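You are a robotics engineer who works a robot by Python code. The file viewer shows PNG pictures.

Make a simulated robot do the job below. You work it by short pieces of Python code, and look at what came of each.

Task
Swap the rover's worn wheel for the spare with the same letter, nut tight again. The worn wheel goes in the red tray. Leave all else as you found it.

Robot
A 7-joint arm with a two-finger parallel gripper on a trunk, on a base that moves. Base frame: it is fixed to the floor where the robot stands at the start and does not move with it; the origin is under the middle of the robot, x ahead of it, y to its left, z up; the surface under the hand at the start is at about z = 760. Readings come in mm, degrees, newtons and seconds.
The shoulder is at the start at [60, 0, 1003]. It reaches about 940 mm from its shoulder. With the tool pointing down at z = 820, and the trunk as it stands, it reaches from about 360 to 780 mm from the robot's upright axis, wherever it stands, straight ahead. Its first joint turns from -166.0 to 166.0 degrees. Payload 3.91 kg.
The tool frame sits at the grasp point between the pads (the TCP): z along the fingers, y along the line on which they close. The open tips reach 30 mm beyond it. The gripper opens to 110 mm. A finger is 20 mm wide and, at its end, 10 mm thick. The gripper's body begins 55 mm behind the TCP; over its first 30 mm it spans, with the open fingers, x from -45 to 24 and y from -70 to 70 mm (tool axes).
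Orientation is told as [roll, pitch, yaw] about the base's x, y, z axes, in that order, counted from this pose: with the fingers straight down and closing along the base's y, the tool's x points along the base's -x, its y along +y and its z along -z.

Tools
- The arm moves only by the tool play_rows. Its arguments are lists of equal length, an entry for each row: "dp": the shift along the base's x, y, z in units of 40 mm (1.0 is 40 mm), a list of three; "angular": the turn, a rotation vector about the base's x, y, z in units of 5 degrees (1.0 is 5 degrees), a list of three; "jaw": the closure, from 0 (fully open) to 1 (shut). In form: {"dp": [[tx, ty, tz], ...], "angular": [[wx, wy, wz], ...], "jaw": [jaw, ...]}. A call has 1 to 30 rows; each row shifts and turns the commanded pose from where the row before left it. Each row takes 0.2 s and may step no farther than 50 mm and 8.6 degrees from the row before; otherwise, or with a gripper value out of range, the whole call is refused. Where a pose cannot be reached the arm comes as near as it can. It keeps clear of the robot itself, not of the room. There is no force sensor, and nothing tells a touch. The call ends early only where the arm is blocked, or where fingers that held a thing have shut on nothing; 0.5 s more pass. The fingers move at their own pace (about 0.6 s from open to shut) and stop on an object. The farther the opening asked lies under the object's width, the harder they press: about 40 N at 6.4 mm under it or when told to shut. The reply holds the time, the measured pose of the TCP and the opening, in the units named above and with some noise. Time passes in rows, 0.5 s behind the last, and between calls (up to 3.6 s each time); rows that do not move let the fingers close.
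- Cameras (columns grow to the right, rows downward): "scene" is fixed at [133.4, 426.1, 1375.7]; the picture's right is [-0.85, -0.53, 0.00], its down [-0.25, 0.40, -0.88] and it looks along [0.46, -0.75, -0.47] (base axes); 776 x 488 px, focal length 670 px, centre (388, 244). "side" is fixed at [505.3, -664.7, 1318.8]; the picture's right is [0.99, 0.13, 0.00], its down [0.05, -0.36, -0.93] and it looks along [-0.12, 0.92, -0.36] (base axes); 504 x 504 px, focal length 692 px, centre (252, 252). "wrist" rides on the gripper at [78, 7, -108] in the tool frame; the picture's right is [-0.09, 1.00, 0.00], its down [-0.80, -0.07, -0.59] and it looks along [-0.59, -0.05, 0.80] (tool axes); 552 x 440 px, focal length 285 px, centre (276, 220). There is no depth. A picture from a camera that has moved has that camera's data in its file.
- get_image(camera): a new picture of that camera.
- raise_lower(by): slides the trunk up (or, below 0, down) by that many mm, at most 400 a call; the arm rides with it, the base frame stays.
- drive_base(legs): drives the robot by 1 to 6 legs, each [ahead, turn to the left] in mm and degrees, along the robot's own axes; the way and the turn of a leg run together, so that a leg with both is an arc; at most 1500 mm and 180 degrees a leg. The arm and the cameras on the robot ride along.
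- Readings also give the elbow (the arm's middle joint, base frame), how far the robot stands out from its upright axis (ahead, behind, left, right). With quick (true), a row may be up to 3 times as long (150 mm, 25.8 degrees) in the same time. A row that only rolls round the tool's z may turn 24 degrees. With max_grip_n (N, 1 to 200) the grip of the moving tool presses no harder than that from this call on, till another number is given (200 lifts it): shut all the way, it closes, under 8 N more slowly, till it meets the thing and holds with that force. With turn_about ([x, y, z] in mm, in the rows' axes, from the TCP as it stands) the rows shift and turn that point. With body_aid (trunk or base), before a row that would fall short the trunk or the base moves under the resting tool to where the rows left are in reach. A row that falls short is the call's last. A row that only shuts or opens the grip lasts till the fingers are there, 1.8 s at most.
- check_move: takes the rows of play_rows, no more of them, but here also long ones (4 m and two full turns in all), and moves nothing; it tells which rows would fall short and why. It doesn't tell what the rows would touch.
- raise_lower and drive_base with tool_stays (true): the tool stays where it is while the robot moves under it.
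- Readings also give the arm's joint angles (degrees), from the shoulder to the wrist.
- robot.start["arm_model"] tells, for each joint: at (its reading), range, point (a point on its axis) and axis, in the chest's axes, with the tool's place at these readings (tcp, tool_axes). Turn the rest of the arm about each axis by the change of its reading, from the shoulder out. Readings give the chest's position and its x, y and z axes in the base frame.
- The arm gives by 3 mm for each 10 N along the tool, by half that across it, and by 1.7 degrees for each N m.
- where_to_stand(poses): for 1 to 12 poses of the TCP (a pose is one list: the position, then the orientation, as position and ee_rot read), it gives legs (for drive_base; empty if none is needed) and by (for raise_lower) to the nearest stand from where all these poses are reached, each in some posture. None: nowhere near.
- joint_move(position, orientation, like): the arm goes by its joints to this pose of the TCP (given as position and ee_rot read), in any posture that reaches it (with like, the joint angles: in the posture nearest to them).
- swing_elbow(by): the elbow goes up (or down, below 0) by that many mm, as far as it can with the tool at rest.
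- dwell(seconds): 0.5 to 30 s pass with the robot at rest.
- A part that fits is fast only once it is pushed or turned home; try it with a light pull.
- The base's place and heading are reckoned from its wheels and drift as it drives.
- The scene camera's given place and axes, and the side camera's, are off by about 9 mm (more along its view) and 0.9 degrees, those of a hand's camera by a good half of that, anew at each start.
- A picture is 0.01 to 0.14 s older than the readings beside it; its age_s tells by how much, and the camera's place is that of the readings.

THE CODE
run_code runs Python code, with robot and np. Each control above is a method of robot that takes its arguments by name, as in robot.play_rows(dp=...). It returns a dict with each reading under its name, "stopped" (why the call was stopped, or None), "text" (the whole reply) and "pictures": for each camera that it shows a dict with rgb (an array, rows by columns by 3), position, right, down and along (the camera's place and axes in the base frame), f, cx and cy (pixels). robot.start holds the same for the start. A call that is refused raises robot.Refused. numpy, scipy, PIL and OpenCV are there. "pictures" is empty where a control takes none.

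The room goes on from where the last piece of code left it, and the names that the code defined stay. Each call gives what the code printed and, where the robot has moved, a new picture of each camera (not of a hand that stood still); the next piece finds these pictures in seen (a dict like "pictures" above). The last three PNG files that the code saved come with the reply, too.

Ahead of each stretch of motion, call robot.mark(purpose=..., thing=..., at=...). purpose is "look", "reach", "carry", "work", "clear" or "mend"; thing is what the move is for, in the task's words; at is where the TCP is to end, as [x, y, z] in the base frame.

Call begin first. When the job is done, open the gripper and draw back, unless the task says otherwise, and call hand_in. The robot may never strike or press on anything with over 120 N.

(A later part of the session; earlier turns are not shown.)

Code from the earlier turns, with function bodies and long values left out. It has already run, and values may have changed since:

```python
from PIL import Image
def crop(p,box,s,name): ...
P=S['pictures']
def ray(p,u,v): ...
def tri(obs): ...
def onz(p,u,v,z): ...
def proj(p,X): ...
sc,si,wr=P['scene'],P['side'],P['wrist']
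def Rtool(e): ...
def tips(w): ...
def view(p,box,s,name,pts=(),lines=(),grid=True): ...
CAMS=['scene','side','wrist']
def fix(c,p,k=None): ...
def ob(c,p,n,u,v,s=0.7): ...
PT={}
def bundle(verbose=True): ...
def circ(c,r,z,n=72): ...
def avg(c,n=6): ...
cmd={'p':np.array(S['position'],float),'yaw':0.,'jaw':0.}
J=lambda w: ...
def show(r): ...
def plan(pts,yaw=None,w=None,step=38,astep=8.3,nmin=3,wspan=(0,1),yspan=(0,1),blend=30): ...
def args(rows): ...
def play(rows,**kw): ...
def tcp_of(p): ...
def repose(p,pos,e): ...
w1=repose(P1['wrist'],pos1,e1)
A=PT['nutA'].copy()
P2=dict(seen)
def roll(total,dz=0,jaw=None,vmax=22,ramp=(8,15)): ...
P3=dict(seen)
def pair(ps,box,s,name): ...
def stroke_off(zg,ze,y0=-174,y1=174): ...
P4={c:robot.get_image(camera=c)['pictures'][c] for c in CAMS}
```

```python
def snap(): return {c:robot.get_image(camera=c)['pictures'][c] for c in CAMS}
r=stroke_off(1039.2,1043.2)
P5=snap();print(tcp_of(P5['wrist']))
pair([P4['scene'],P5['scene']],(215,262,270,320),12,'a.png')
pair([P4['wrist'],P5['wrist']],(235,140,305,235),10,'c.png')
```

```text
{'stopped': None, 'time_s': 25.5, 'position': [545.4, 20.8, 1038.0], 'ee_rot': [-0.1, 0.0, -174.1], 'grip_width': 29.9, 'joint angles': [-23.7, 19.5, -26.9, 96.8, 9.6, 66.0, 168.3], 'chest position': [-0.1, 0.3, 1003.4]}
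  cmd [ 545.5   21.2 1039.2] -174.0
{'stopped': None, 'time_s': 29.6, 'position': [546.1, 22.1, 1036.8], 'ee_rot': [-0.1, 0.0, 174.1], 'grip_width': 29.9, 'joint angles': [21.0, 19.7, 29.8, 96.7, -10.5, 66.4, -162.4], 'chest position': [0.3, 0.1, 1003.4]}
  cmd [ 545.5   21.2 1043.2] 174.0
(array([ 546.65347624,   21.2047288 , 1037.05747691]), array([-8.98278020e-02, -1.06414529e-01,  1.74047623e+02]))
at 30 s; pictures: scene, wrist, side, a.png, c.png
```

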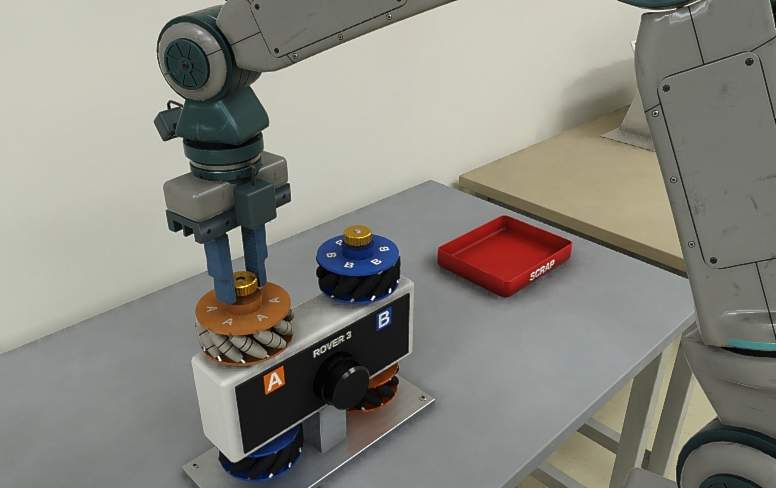

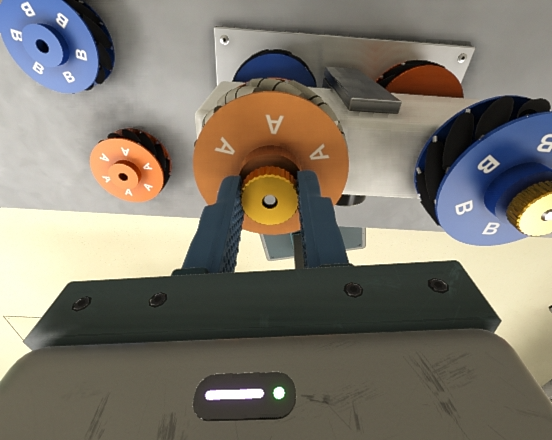

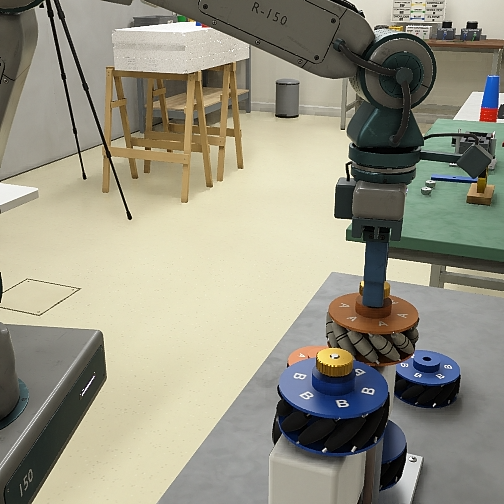

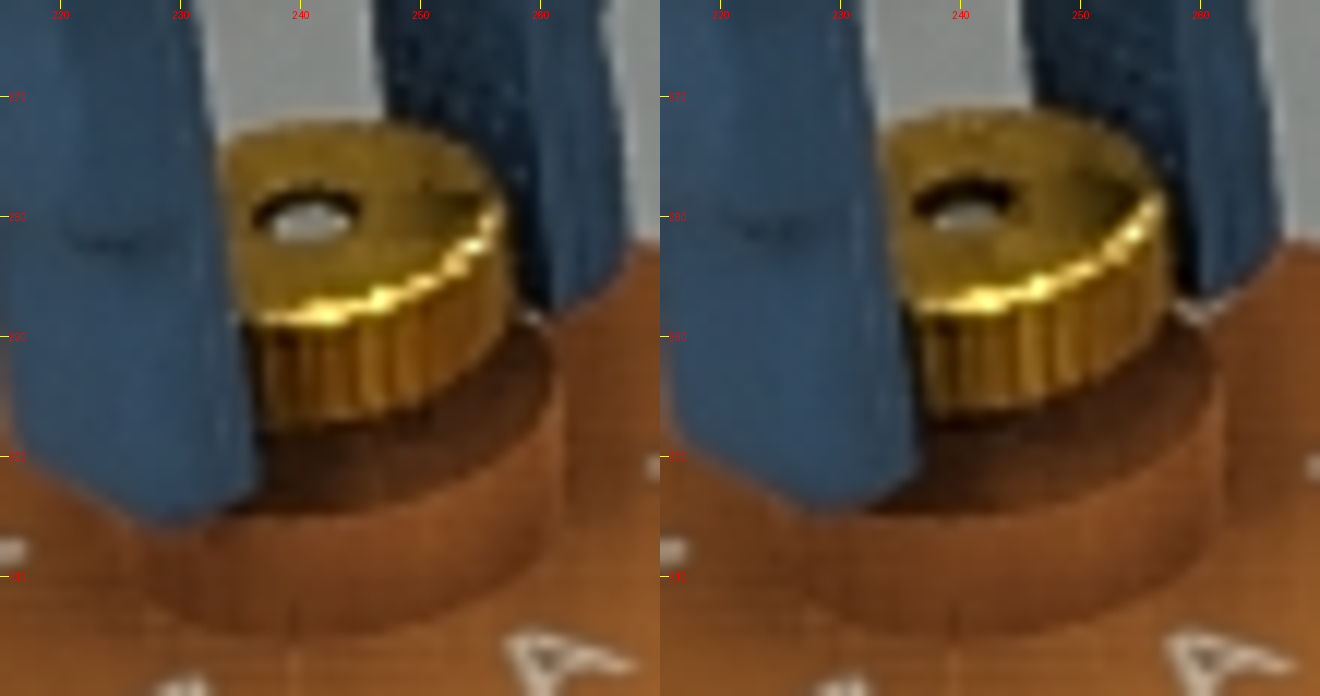

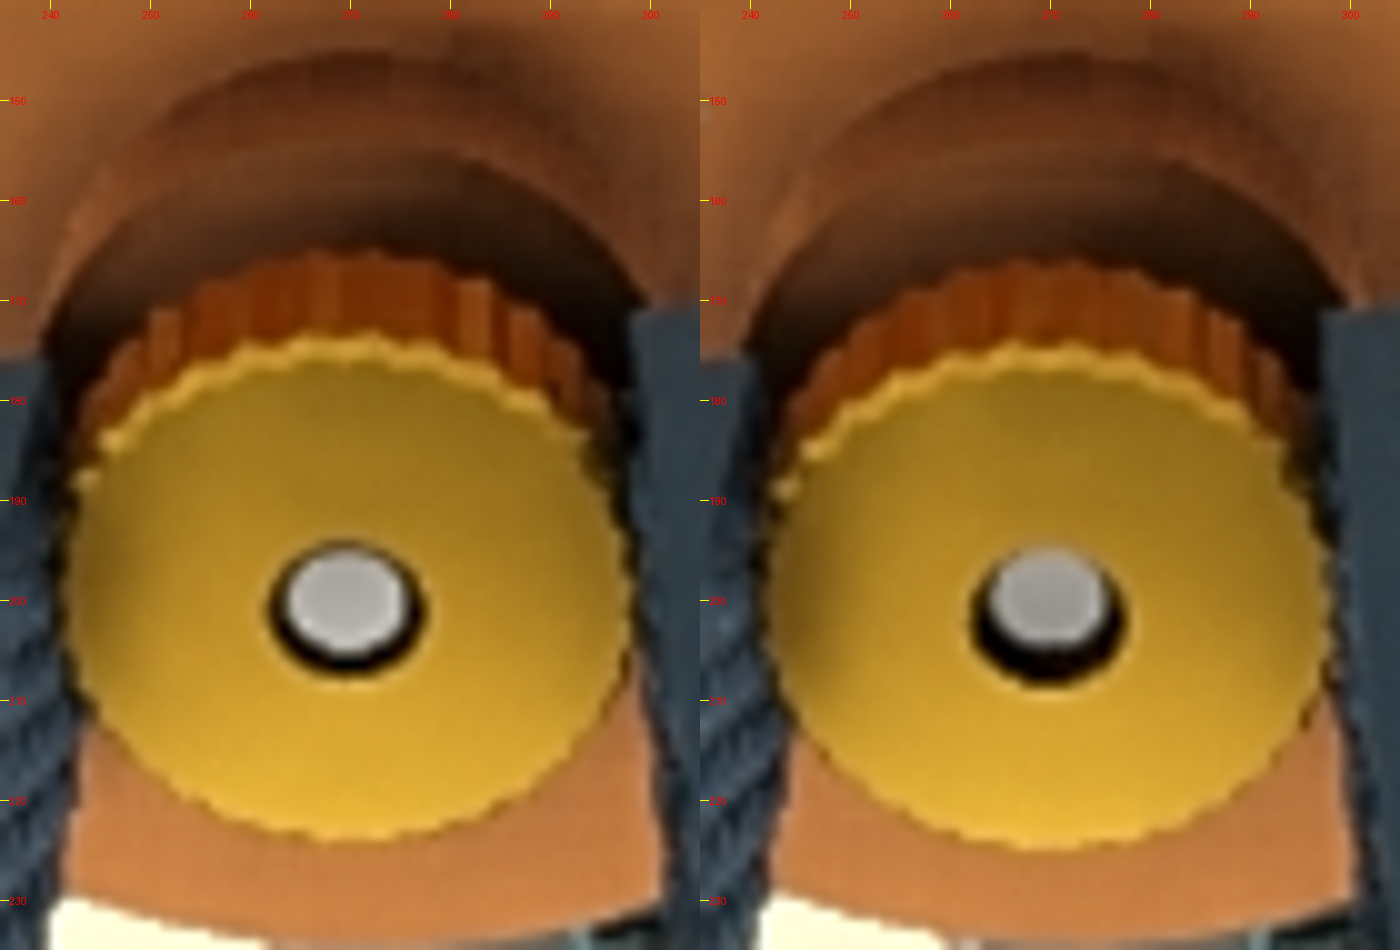

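```python
r=stroke_off(1040.4,1044.4)
P6=snap();print(tcp_of(P6['wrist']))
pair([P5['scene'],P6['scene']],(215,262,270,320),12,'a.png')
pair([P5['wrist'],P6['wrist']],(235,140,305,235),10,'c.png')
```

```text
{'stopped': None, 'time_s': 34.4, 'position': [546.4, 22.0, 1036.5], 'ee_rot': [-0.1, 0.0, -174.1], 'grip_width': 30.9, 'joint angles': [-23.9, 19.5, -27.2, 96.6, 9.7, 66.3, 168.2], 'chest position': [-0.1, 0.3, 1003.4]}
  cmd [ 545.5   21.2 1040.4] -174.0
{'stopped': None, 'time_s': 38.4, 'position': [546.8, 20.6, 1038.6], 'ee_rot': [0.0, 0.2, 174.2], 'grip_width': 30.9, 'joint angles': [20.7, 19.6, 29.4, 96.7, -10.3, 66.3, -162.7], 'chest position': [0.3, -0.2, 1003.4]}
  cmd [ 545.5   21.2 1044.4] 174.0
(array([ 545.92358612,   21.4918529 , 1037.71616747]), array([-1.20472416e-01,  1.41938909e-01,  1.74064278e+02]))
at 38 s; pictures: scene, wrist, side, a.png, c.png
```

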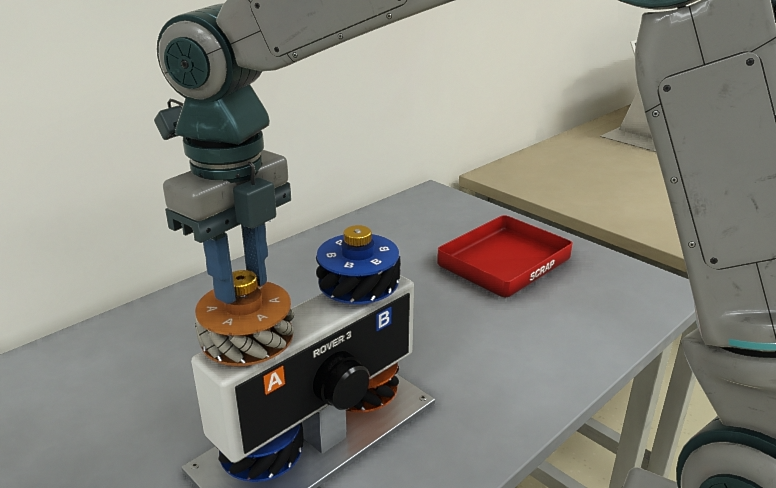

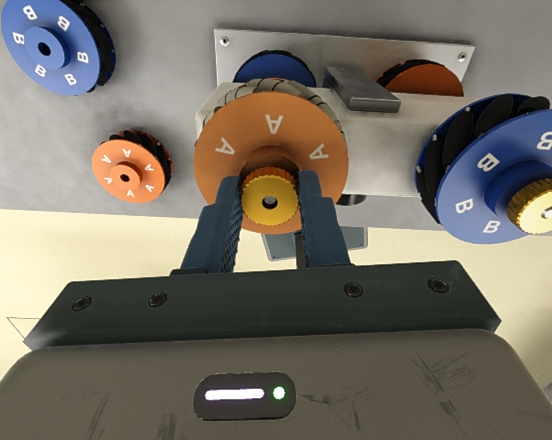

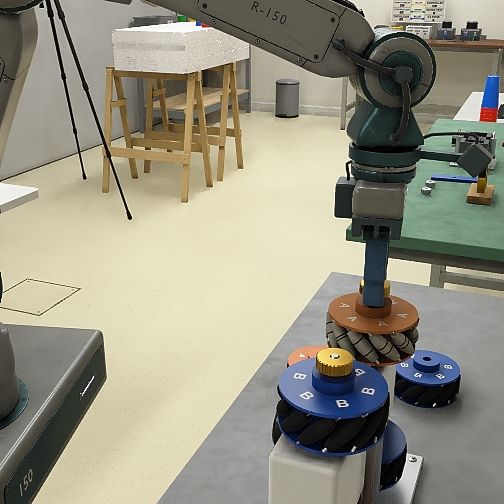

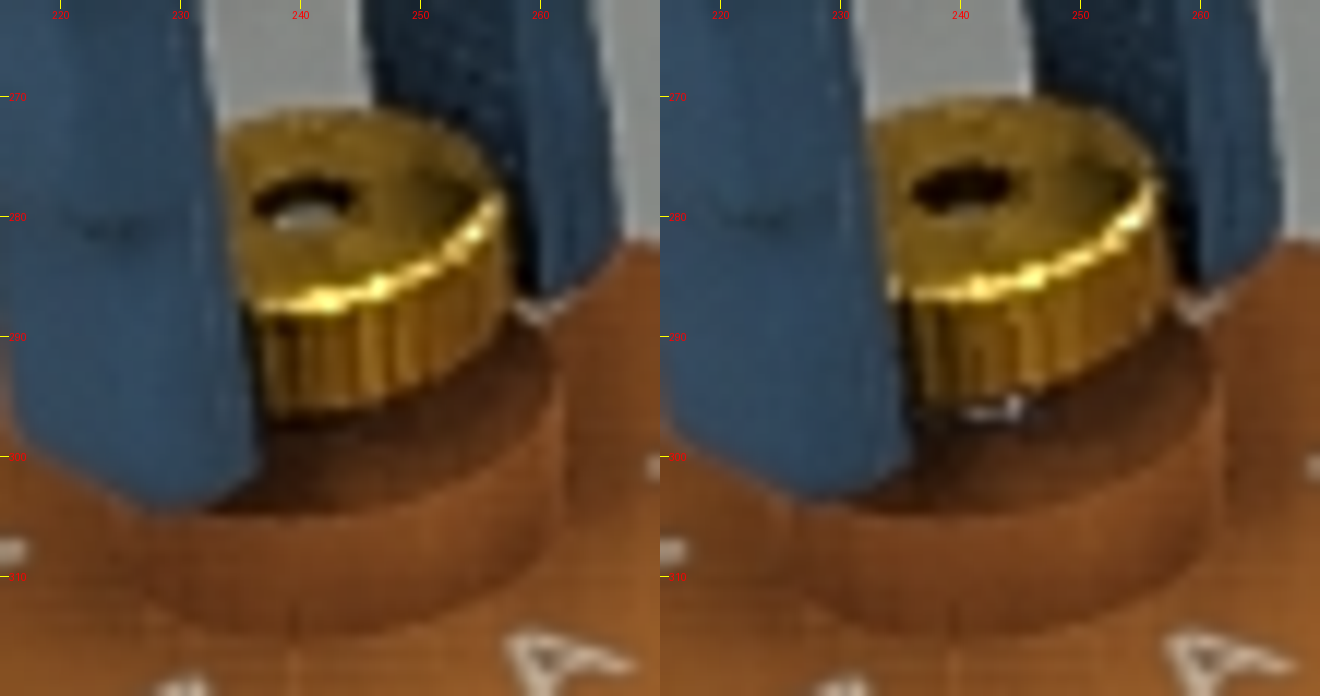

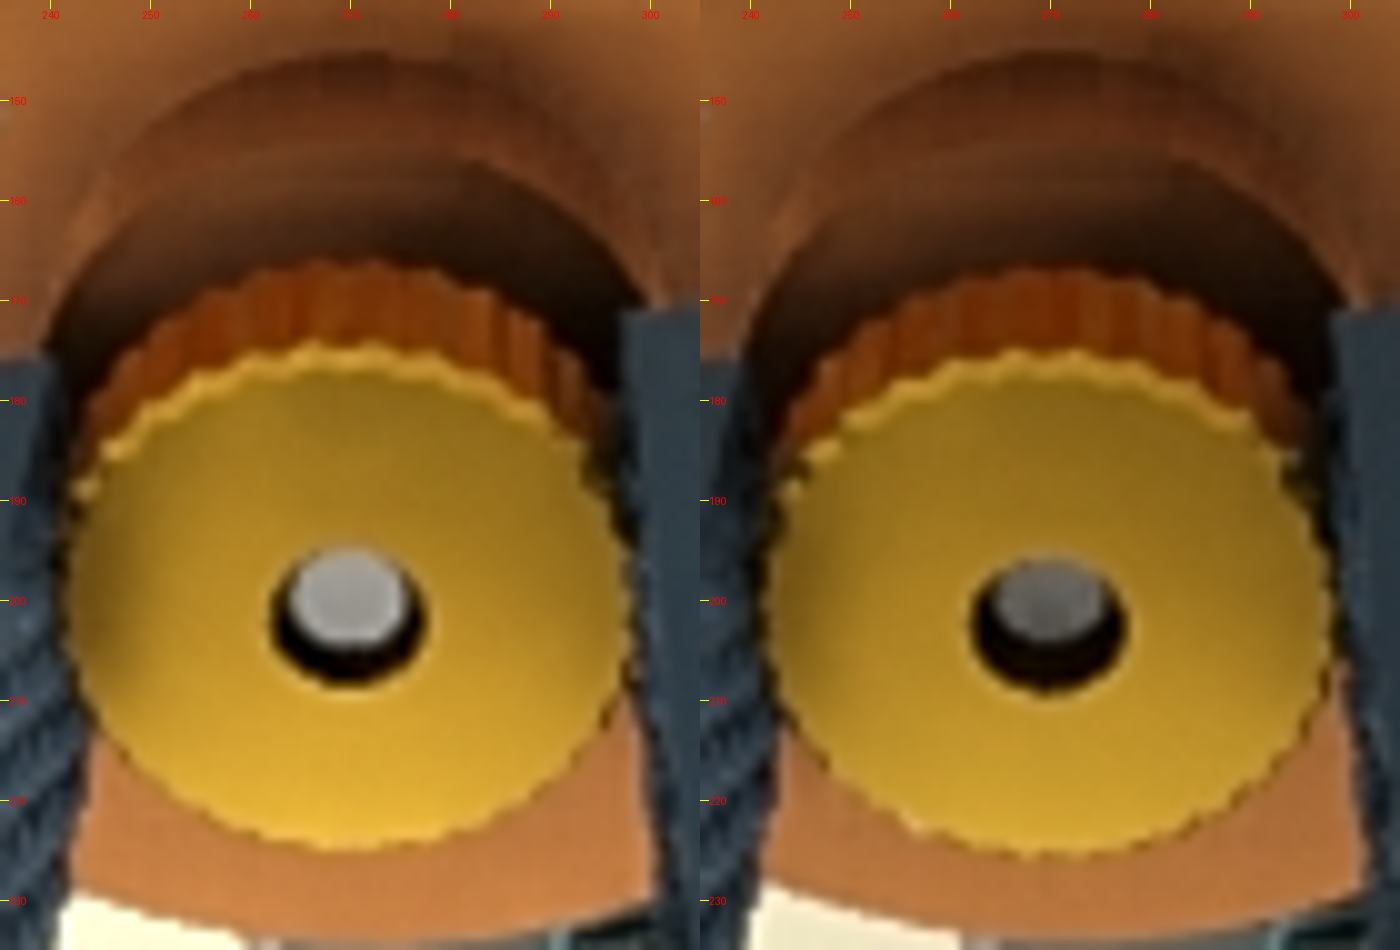

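```python
r=stroke_off(1042.6,1047)
P7=snap();print(tcp_of(P7['wrist']))
pair([P6['scene'],P7['scene']],(215,255,270,320),12,'a.png')
pair([P6['wrist'],P7['wrist']],(235,140,305,235),10,'c.png')
```

```text
{'stopped': None, 'time_s': 43.3, 'position': [545.4, 22.0, 1039.2], 'ee_rot': [0.2, 0.1, -174.1], 'grip_width': 30.6, 'joint angles': [-24.1, 19.3, -27.3, 96.8, 9.4, 66.2, 168.3], 'chest position': [-0.1, 0.1, 1003.4]}
  cmd [ 545.5   21.2 1042.6] -174.0
{'stopped': None, 'time_s': 47.3, 'position': [545.6, 20.7, 1042.8], 'ee_rot': [0.1, -0.2, 174.1], 'grip_width': 30.6, 'joint angles': [20.4, 19.4, 29.0, 96.1, -10.1, 67.4, -163.0], 'chest position': [-0.0, 0.3, 1003.4]}
  cmd [ 545.5   21.2 1047. ] 174.0
(array([ 546.15698417,   22.03307445, 1042.7541872 ]), array([ 6.79974608e-02, -2.69712771e-01,  1.73905705e+02]))
at 47 s; pictures: scene, wrist, side, a.png, c.png
```

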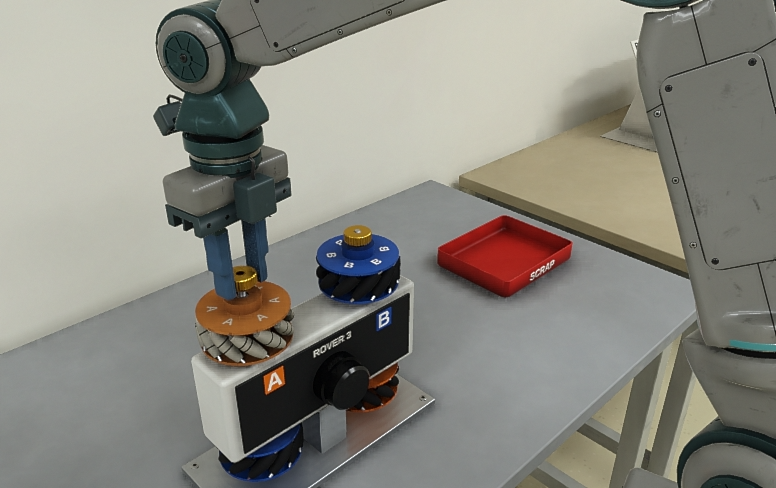

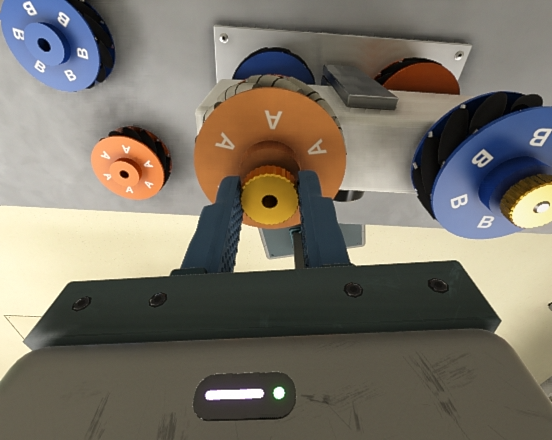

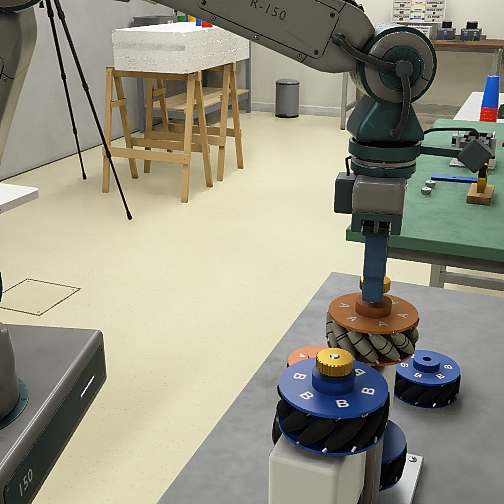

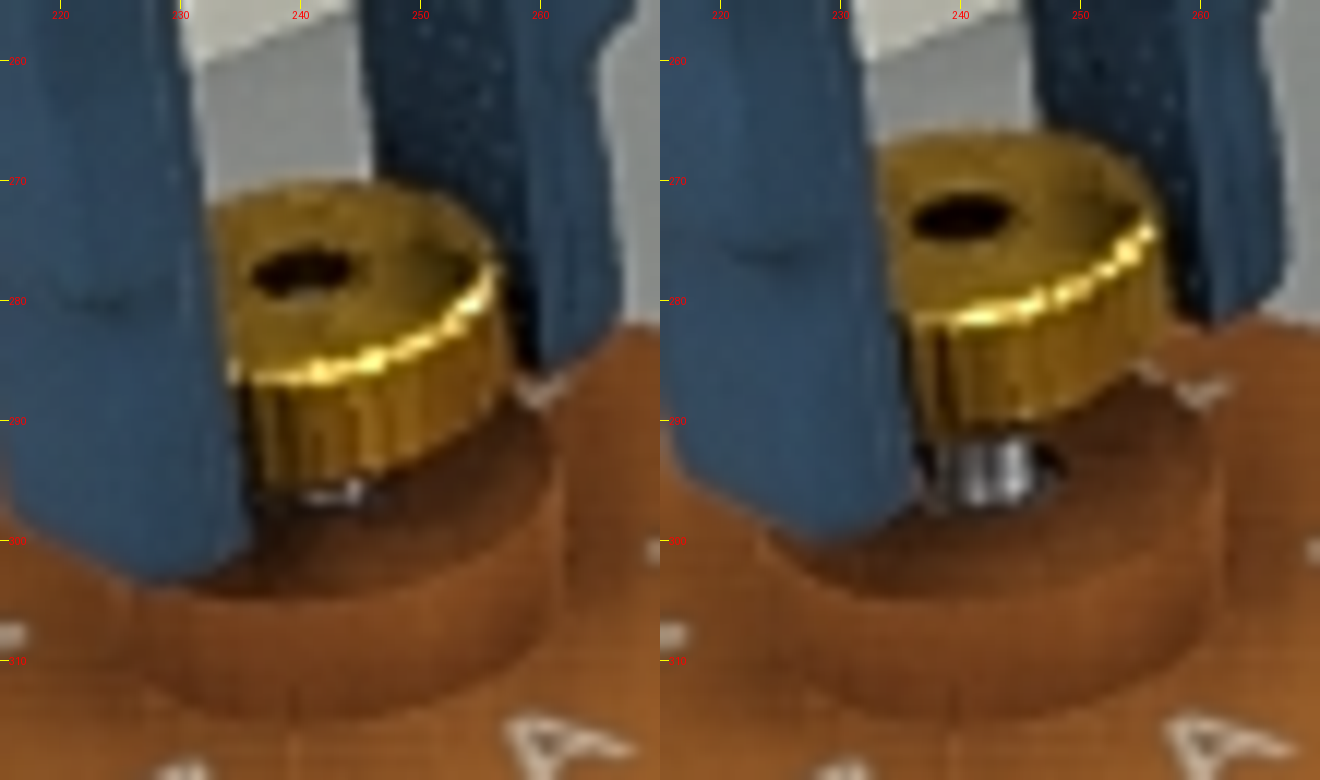

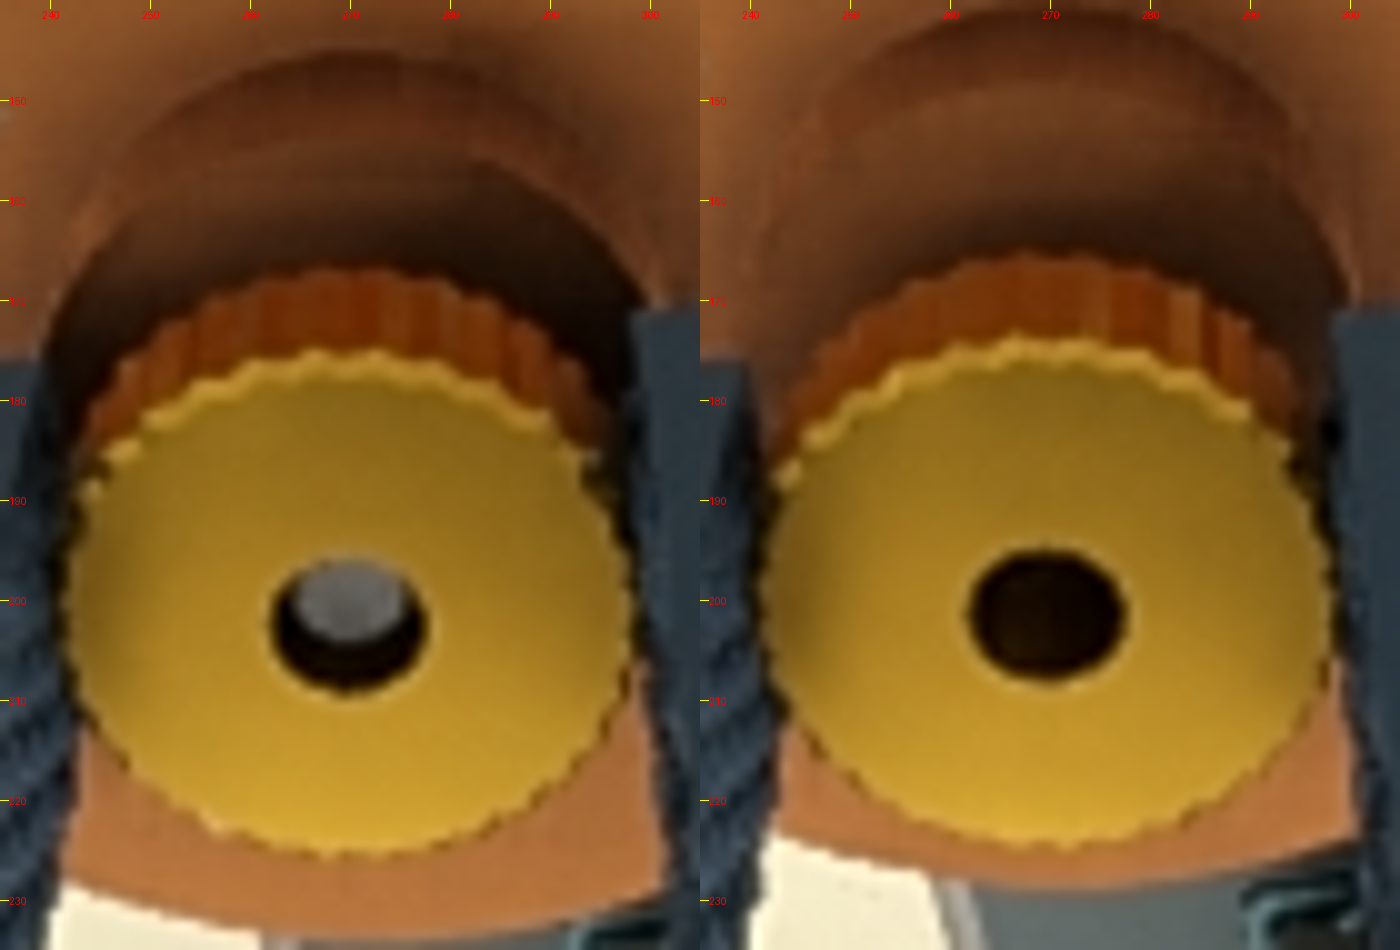

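```python
cmd['p']=np.array([545.8,21.4,1043.3])
fw=fix('wrist',P7['wrist'])
print('table edge',onz(fw,0,205,760.5),onz(fw,190,215,760.5),onz(fw,420,226,760.5))
print('rover corners',onz(fix('scene',sc),222,387,940),onz(fix('scene',sc),192,359,940))
print('spA',onz(fw,123.3,174,812.8))
NUT=np.array([440.,160.])
rows=plan([[A[0],A[1],1095],[NUT[0],NUT[1],1075],[NUT[0],NUT[1],803]],yaw=180,blend=45,step=34)
print(len(rows),robot.check_move(**args(rows))['text'])
print((cmd['p']+np.cumsum([q[0] for q in rows],0)).round(0).tolist())
```

```text
table edge [455.2 503.1 760.5] [376.9 200.7 760.5] [ 279.6 -184.4  760.5]
rover corners [523.7  84.3 940. ] [580.   68.3 940. ]
spA [490.5 237.  812.8]
17 every row is in reach
[[546.0, 21.0, 1052.0], [545.0, 22.0, 1074.0], [531.0, 41.0, 1090.0], [511.0, 66.0, 1089.0], [492.0, 91.0, 1085.0], [473.0, 117.0, 1081.0], [454.0, 141.0, 1074.0], [442.0, 157.0, 1051.0], [440.0, 160.0, 1020.0], [440.0, 160.0, 988.0], [440.0, 160.0, 956.0], [440.0, 160.0, 924.0], [440.0, 160.0, 892.0], [440.0, 160.0, 860.0], [440.0, 160.0, 828.0], [440.0, 160.0, 809.0], [440.0, 160.0, 803.0]]
at 47 s; pictures: scene, wrist, side
```

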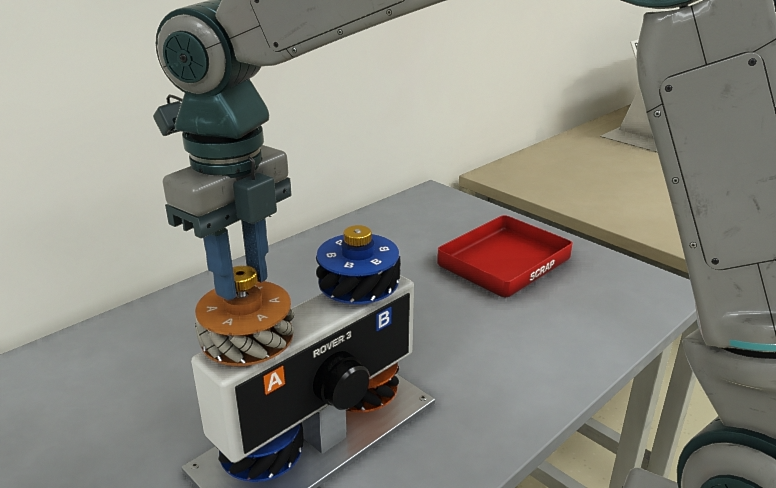

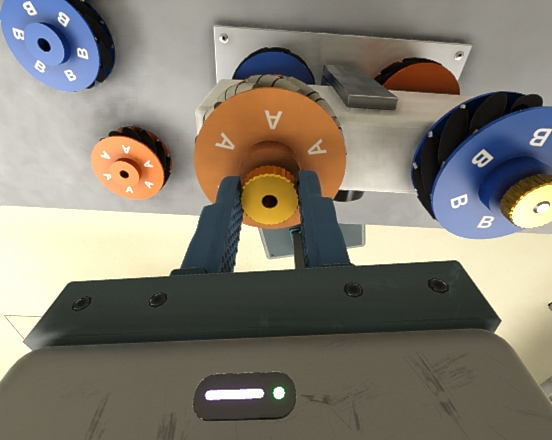

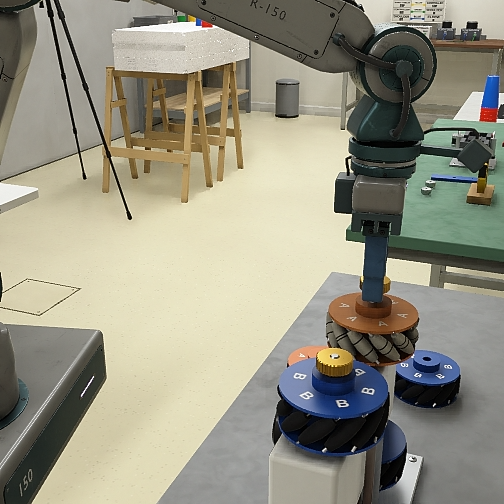

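```python
NUT=np.array([425.,150.])
robot.mark(purpose='carry',thing='nut (set aside on the table)',at=[425.,150.,791.])
rows=plan([[cmd['p'][0],cmd['p'][1],1100],[NUT[0],NUT[1],1070],[NUT[0],NUT[1],795]],yaw=180,blend=45,step=33,yspan=(.15,.8))+[([0,0,-2.5],0,1.),([0,0,-1.5],0,1.)]
r=play(rows)
P8=snap();print(tcp_of(P8['wrist']))
pair([P7['wrist'],P8['wrist']],(235,140,305,235),10,'c.png')
```

```text
{'stopped': None, 'time_s': 51.4, 'position': [425.2, 150.3, 790.2], 'ee_rot': [-0.1, -0.3, -179.8], 'grip_width': 30.6, 'joint angles': [-2.9, 33.5, 22.6, 126.9, -29.8, 24.8, -130.7], 'chest position': [-0.1, 0.3, 1003.4]}
  cmd [425. 150. 791.] 180.0
(array([425.58407619, 150.9257137 , 792.20178413]), array([-1.06617022e-01, -2.11391406e-01, -1.79806838e+02]))
at 51 s; pictures: scene, wrist, side, c.png
```

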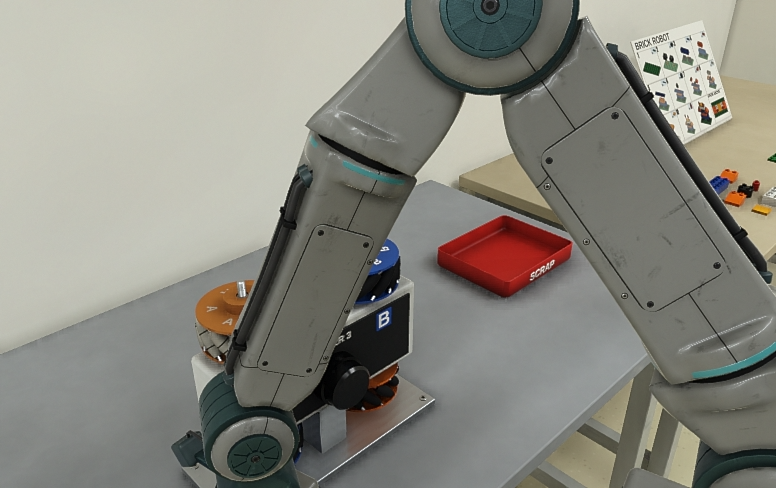

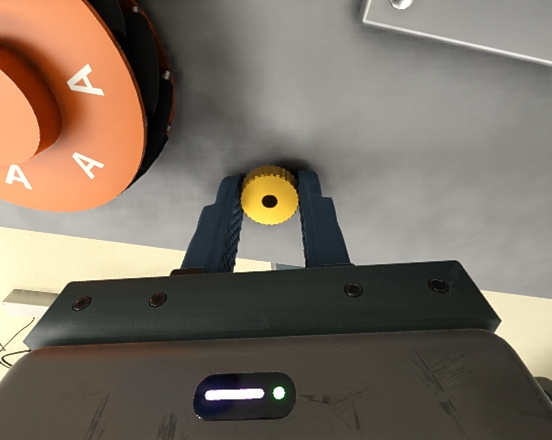

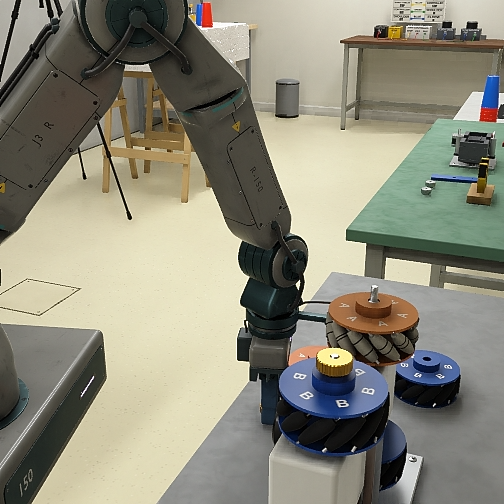

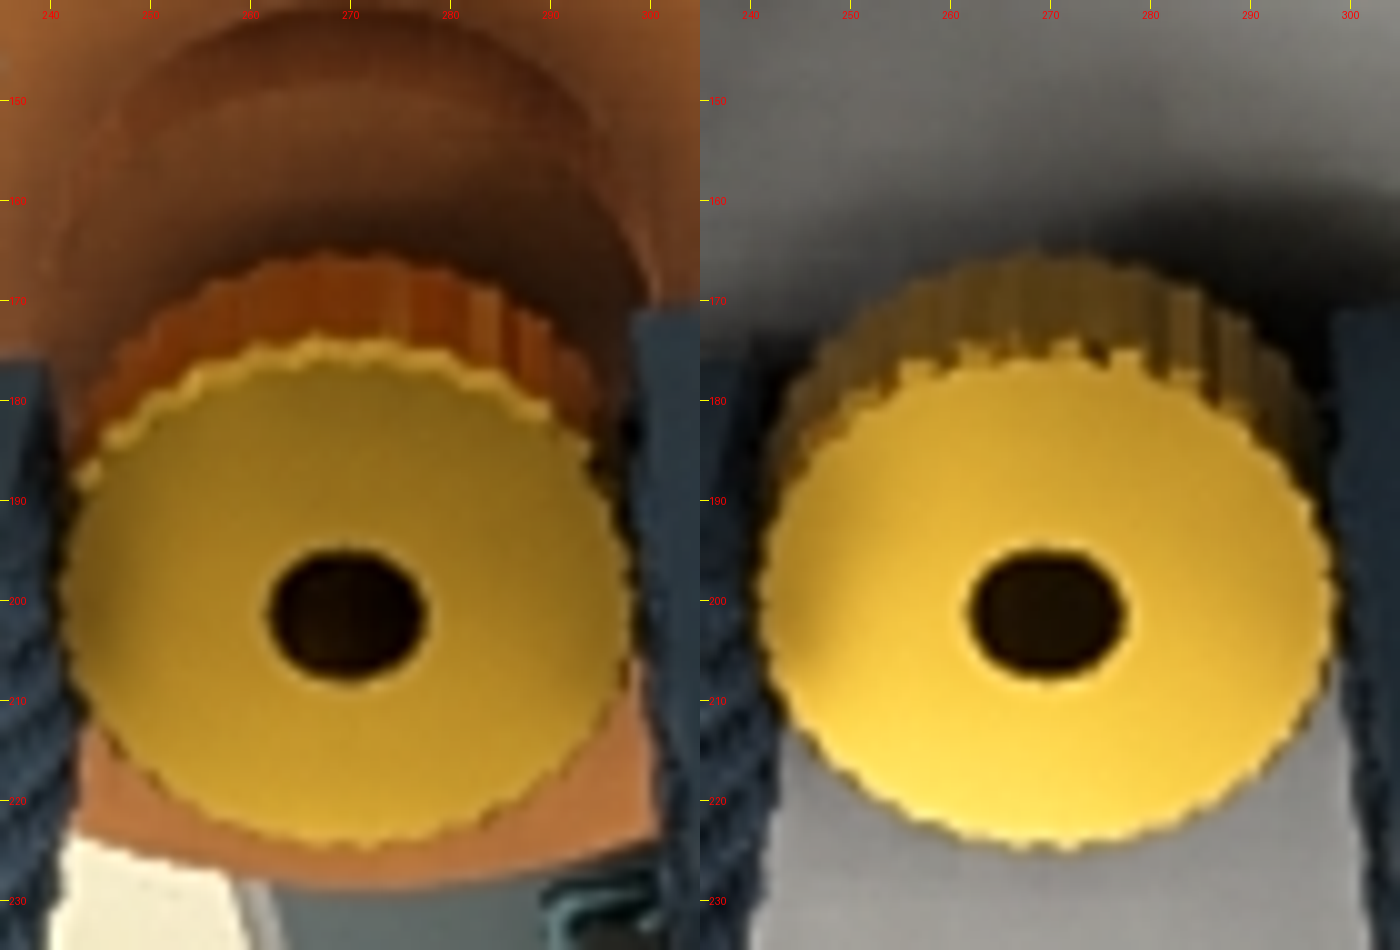

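```python
AX=np.array([545.8,21.3])
robot.mark(purpose='clear',thing='nut',at=[425.,150.,830.])
r=play([([0,0,0],0,J(48))])
P9=snap()
robot.mark(purpose='reach',thing='worn wheel',at=[545.8,21.3,1023.])
rows=plan([[NUT[0],NUT[1],1085],[AX[0],AX[1],1085],[AX[0],AX[1],1026]],yaw=150,w=58,blend=45,step=34,yspan=(.4,.9),wspan=(.2,.6))+[([0,0,-3],0,J(58))]
r=play(rows)
P10=snap();print(tcp_of(P10['wrist']))
F={c:fix(c,P10[c]) for c in CAMS}
view(F['scene'],(185,250,305,370),8,'a.png')
view(F['wrist'],(180,90,360,250),6,'b.png',[proj(F['wrist'],[*AX,1018.9])],lines=[proj(F['wrist'],circ(AX,19,1003.3)),proj(F['wrist'],circ(AX,48,991))])
pair([P8['wrist'],P9['wrist']],(235,140,305,235),8,'c.png')
```

```text
{'stopped': None, 'time_s': 52.0, 'position': [425.0, 149.8, 790.9], 'ee_rot': [-0.1, -0.3, -179.8], 'grip_width': 47.5, 'joint angles': [-2.9, 33.4, 22.5, 127.0, -29.9, 24.7, -130.6], 'chest position': [-0.0, 0.3, 1003.4]}
  cmd [425. 150. 791.] 180.0
{'stopped': None, 'time_s': 56.1, 'position': [543.6, 21.8, 1023.5], 'ee_rot': [0.1, -0.2, 150.2], 'grip_width': 57.3, 'joint angles': [20.1, 20.4, 28.5, 98.3, -10.5, 64.2, -138.6], 'chest position': [-0.1, 0.3, 1003.4]}
  cmd [ 545.8   21.3 1023. ] 150.0
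(array([ 545.34749418,   21.45411395, 1022.77065592]), array([ 4.00422560e-02, -1.22700572e-01,  1.50102081e+02]))
at 56 s; pictures: scene, wrist, side, a.png, b.png, c.png
```

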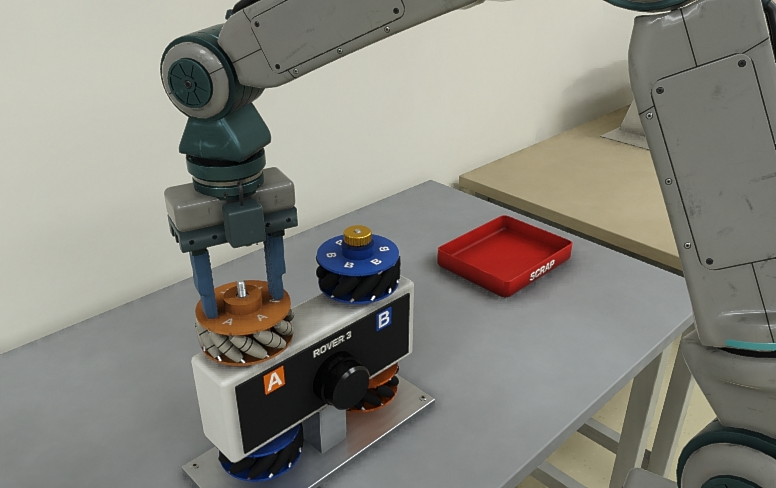

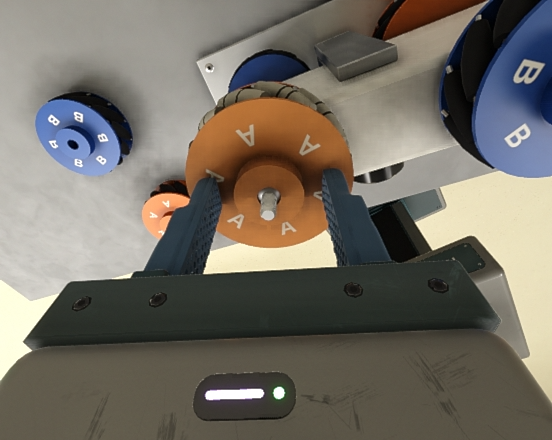

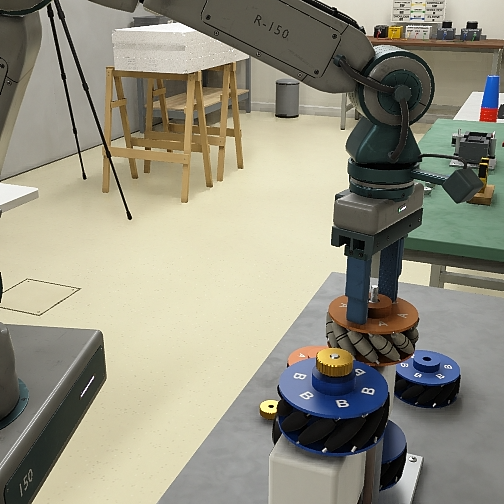

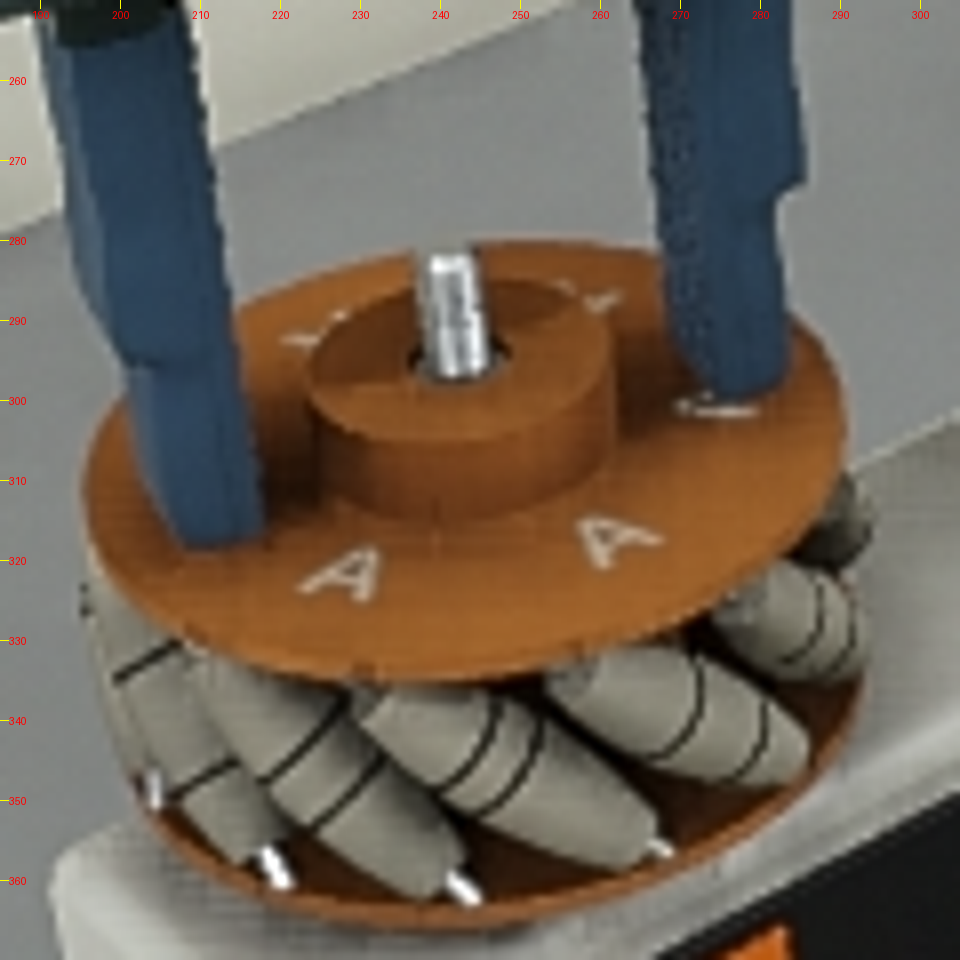

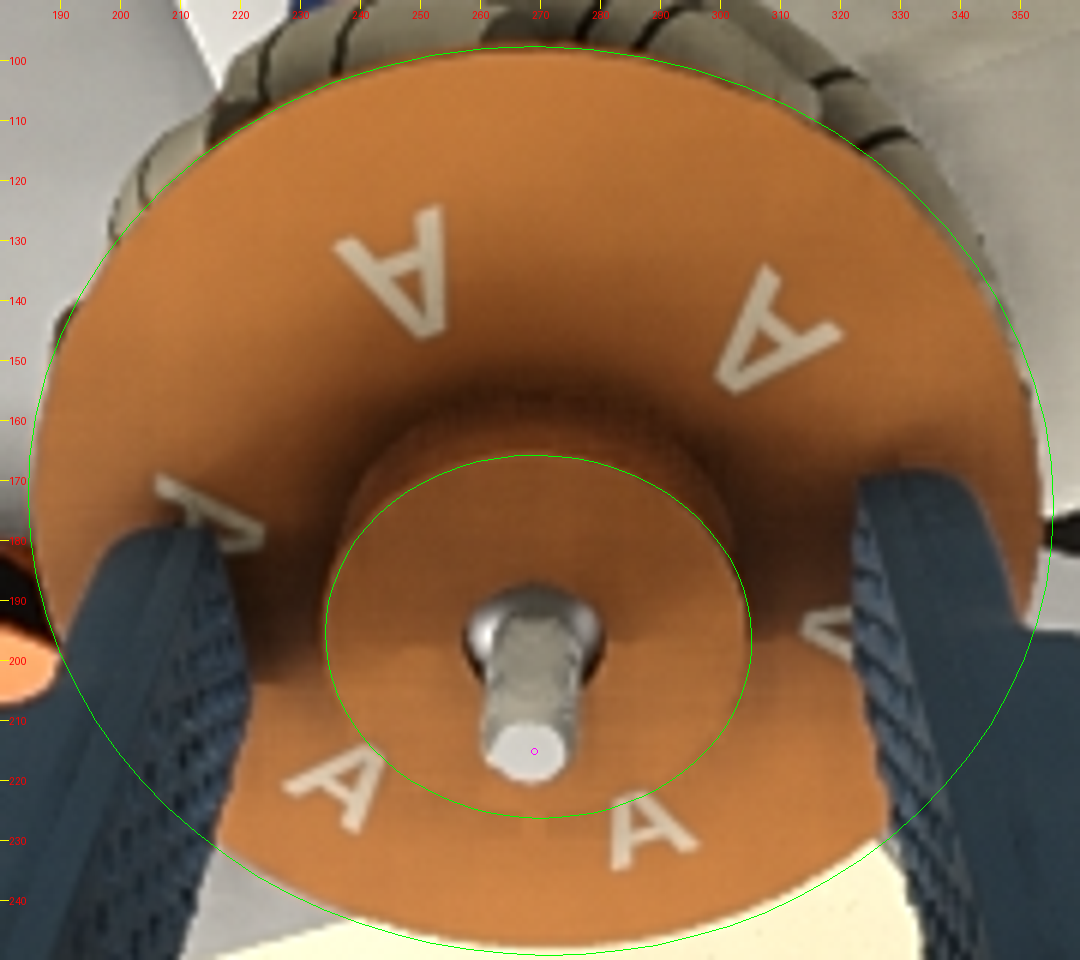

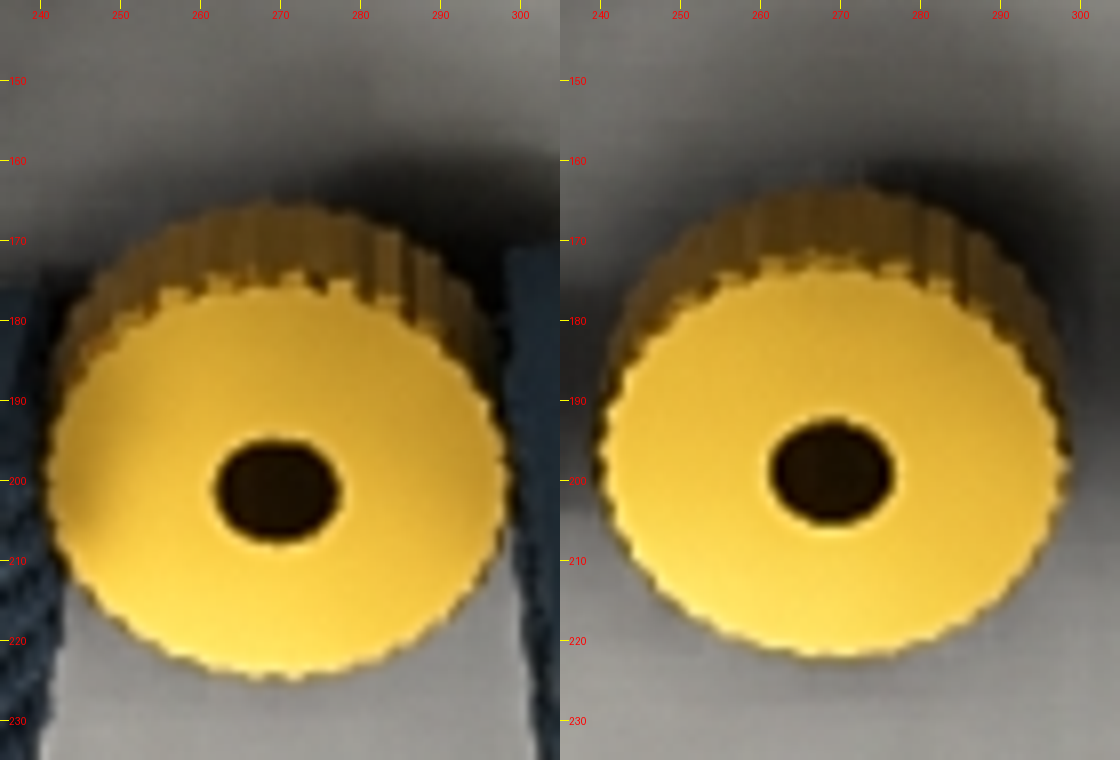

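```python
def letters(p,uvs,z):
    X=np.array([onz(p,u,v,z) for u,v in uvs]);c=X.mean(0);a=np.degrees(np.arctan2(X[:,1]-c[1],X[:,0]-c[0]))
    return c.round(1),a.round(1),round(float(np.degrees(np.angle(np.exp(6j*np.radians(a)).mean()))/6),1)
print('worn',letters(F['wrist'],[(251.5,146),(302,155),(314,194.5),(286,222.5),(242,214.5),(223.5,180)],991))
print('spare',letters(fix('wrist',w1),[(78.6,64),(105.5,68.7),(123,94.7),(113.5,114.5),(88.3,110.5),(70,86)],800))
tray=(PT['t1']+PT['t3'])/2;print(tray)
for T in([tray[0],tray[1]],[485,-562],[480,-550]):
    rows=plan([[AX[0],AX[1],1135],[515,-290,1125],[T[0],T[1],930],[T[0],T[1],840]],yaw=90,blend=35,step=36,yspan=(.15,.8))
    print(T,len(rows),robot.check_move(**args(rows))['text'])
print((cmd['p']+np.cumsum([q[0] for q in rows],0)).round(0).tolist())
```

```text
worn (array([545.7,  21.7, 991. ]), array([ -14.2,  -75.9, -135.1,  166.4,  103.1,   45.1]), -15.1)
spare (array([489.2, 235.6, 800. ]), array([  35.1,  -23.9,  -83.9, -144.2,  155.5,   95.8]), -24.3)
[ 488.53634662 -575.09126108  795.79532811]
[np.float64(488.5363466165605), np.float64(-575.0912610782924)] 26 every row is in reach
[485, -562] 26 every row is in reach
[480, -550] 26 every row is in reach
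[[546.0, 21.0, 1033.0], [546.0, 21.0, 1056.0], [546.0, 21.0, 1091.0], [545.0, 14.0, 1124.0], [542.0, -17.0, 1134.0], [539.0, -51.0, 1133.0], [535.0, -86.0, 1132.0], [532.0, -120.0, 1130.0], [528.0, -155.0, 1129.0], [525.0, -189.0, 1128.0], [522.0, -223.0, 1127.0], [518.0, -258.0, 1126.0], [515.0, -291.0, 1119.0], [511.0, -321.0, 1102.0], [507.0, -348.0, 1081.0], [503.0, -376.0, 1061.0], [500.0, -403.0, 1040.0], [496.0, -431.0, 1019.0], [492.0, -458.0, 999.0], [489.0, -486.0, 978.0], [485.0, -513.0, 958.0], [482.0, -538.0, 934.0], [480.0, -550.0, 902.0], [480.0, -550.0, 868.0], [480.0, -550.0, 847.0], [480.0, -550.0, 840.0]]
at 56 s; pictures: scene, wrist, side
```

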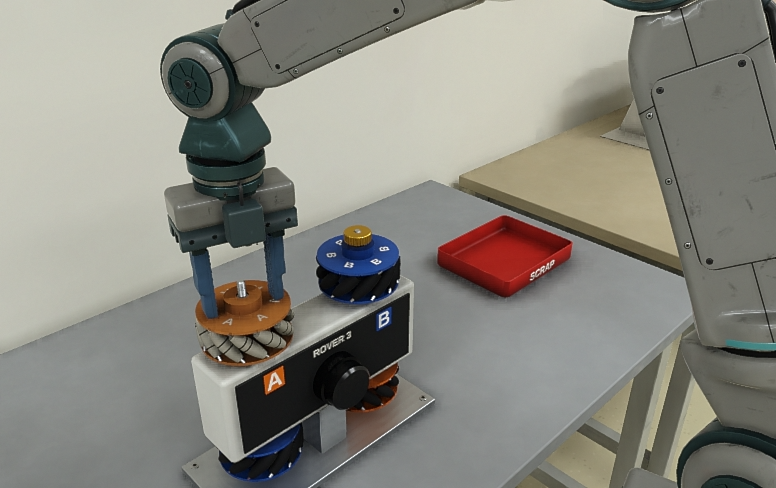

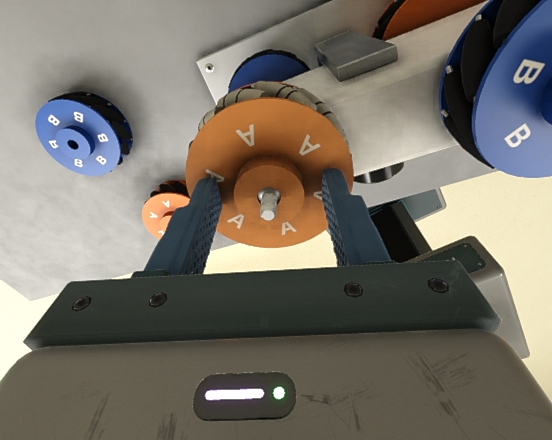

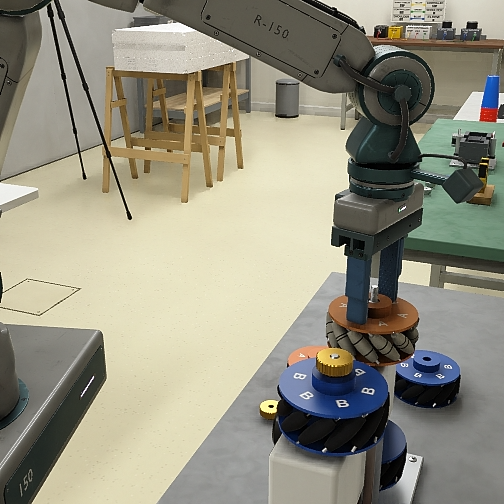

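```python
robot.mark(purpose='reach',thing='worn wheel',at=[545.8,21.3,1023.])
r=play([([0,0,0],0,1.)])
P11=snap()
if 34<r['grip_width']<41:
    robot.mark(purpose='carry',thing='worn wheel (off the axle, to the red tray)',at=[486.,-568.,834.])
    r=play(plan([[AX[0],AX[1],1108]],step=14))
P12=snap();print(tcp_of(P12['wrist']))
view(P12['scene'],(180,190,310,390),6,'a.png')
view(P12['side'],(320,200,440,380),6,'b.png')
pair([P11['wrist'],P12['wrist']],(180,90,360,250),4,'c.png')
```

```text
{'stopped': None, 'time_s': 56.8, 'position': [543.9, 21.9, 1023.6], 'ee_rot': [0.1, -0.1, 150.1], 'grip_width': 36.1, 'joint angles': [20.0, 20.4, 28.5, 98.2, -10.5, 64.2, -138.5], 'chest position': [-0.0, 0.2, 1003.4]}
  cmd [ 545.8   21.3 1023. ] 150.0
{'stopped': None, 'time_s': 59.1, 'position': [544.6, 20.9, 1110.6], 'ee_rot': [0.0, -0.2, 150.2], 'grip_width': 36.1, 'joint angles': [20.6, 16.9, 29.3, 88.3, -8.2, 77.1, -140.7], 'chest position': [0.1, 0.3, 1003.4]}
  cmd [ 545.8   21.3 1108. ] 150.0
(array([ 545.18107114,   20.66469112, 1109.05418267]), array([-2.77785355e-02, -2.61813849e-01,  1.50221164e+02]))
at 59 s; pictures: scene, wrist, side, a.png, b.png, c.png
```

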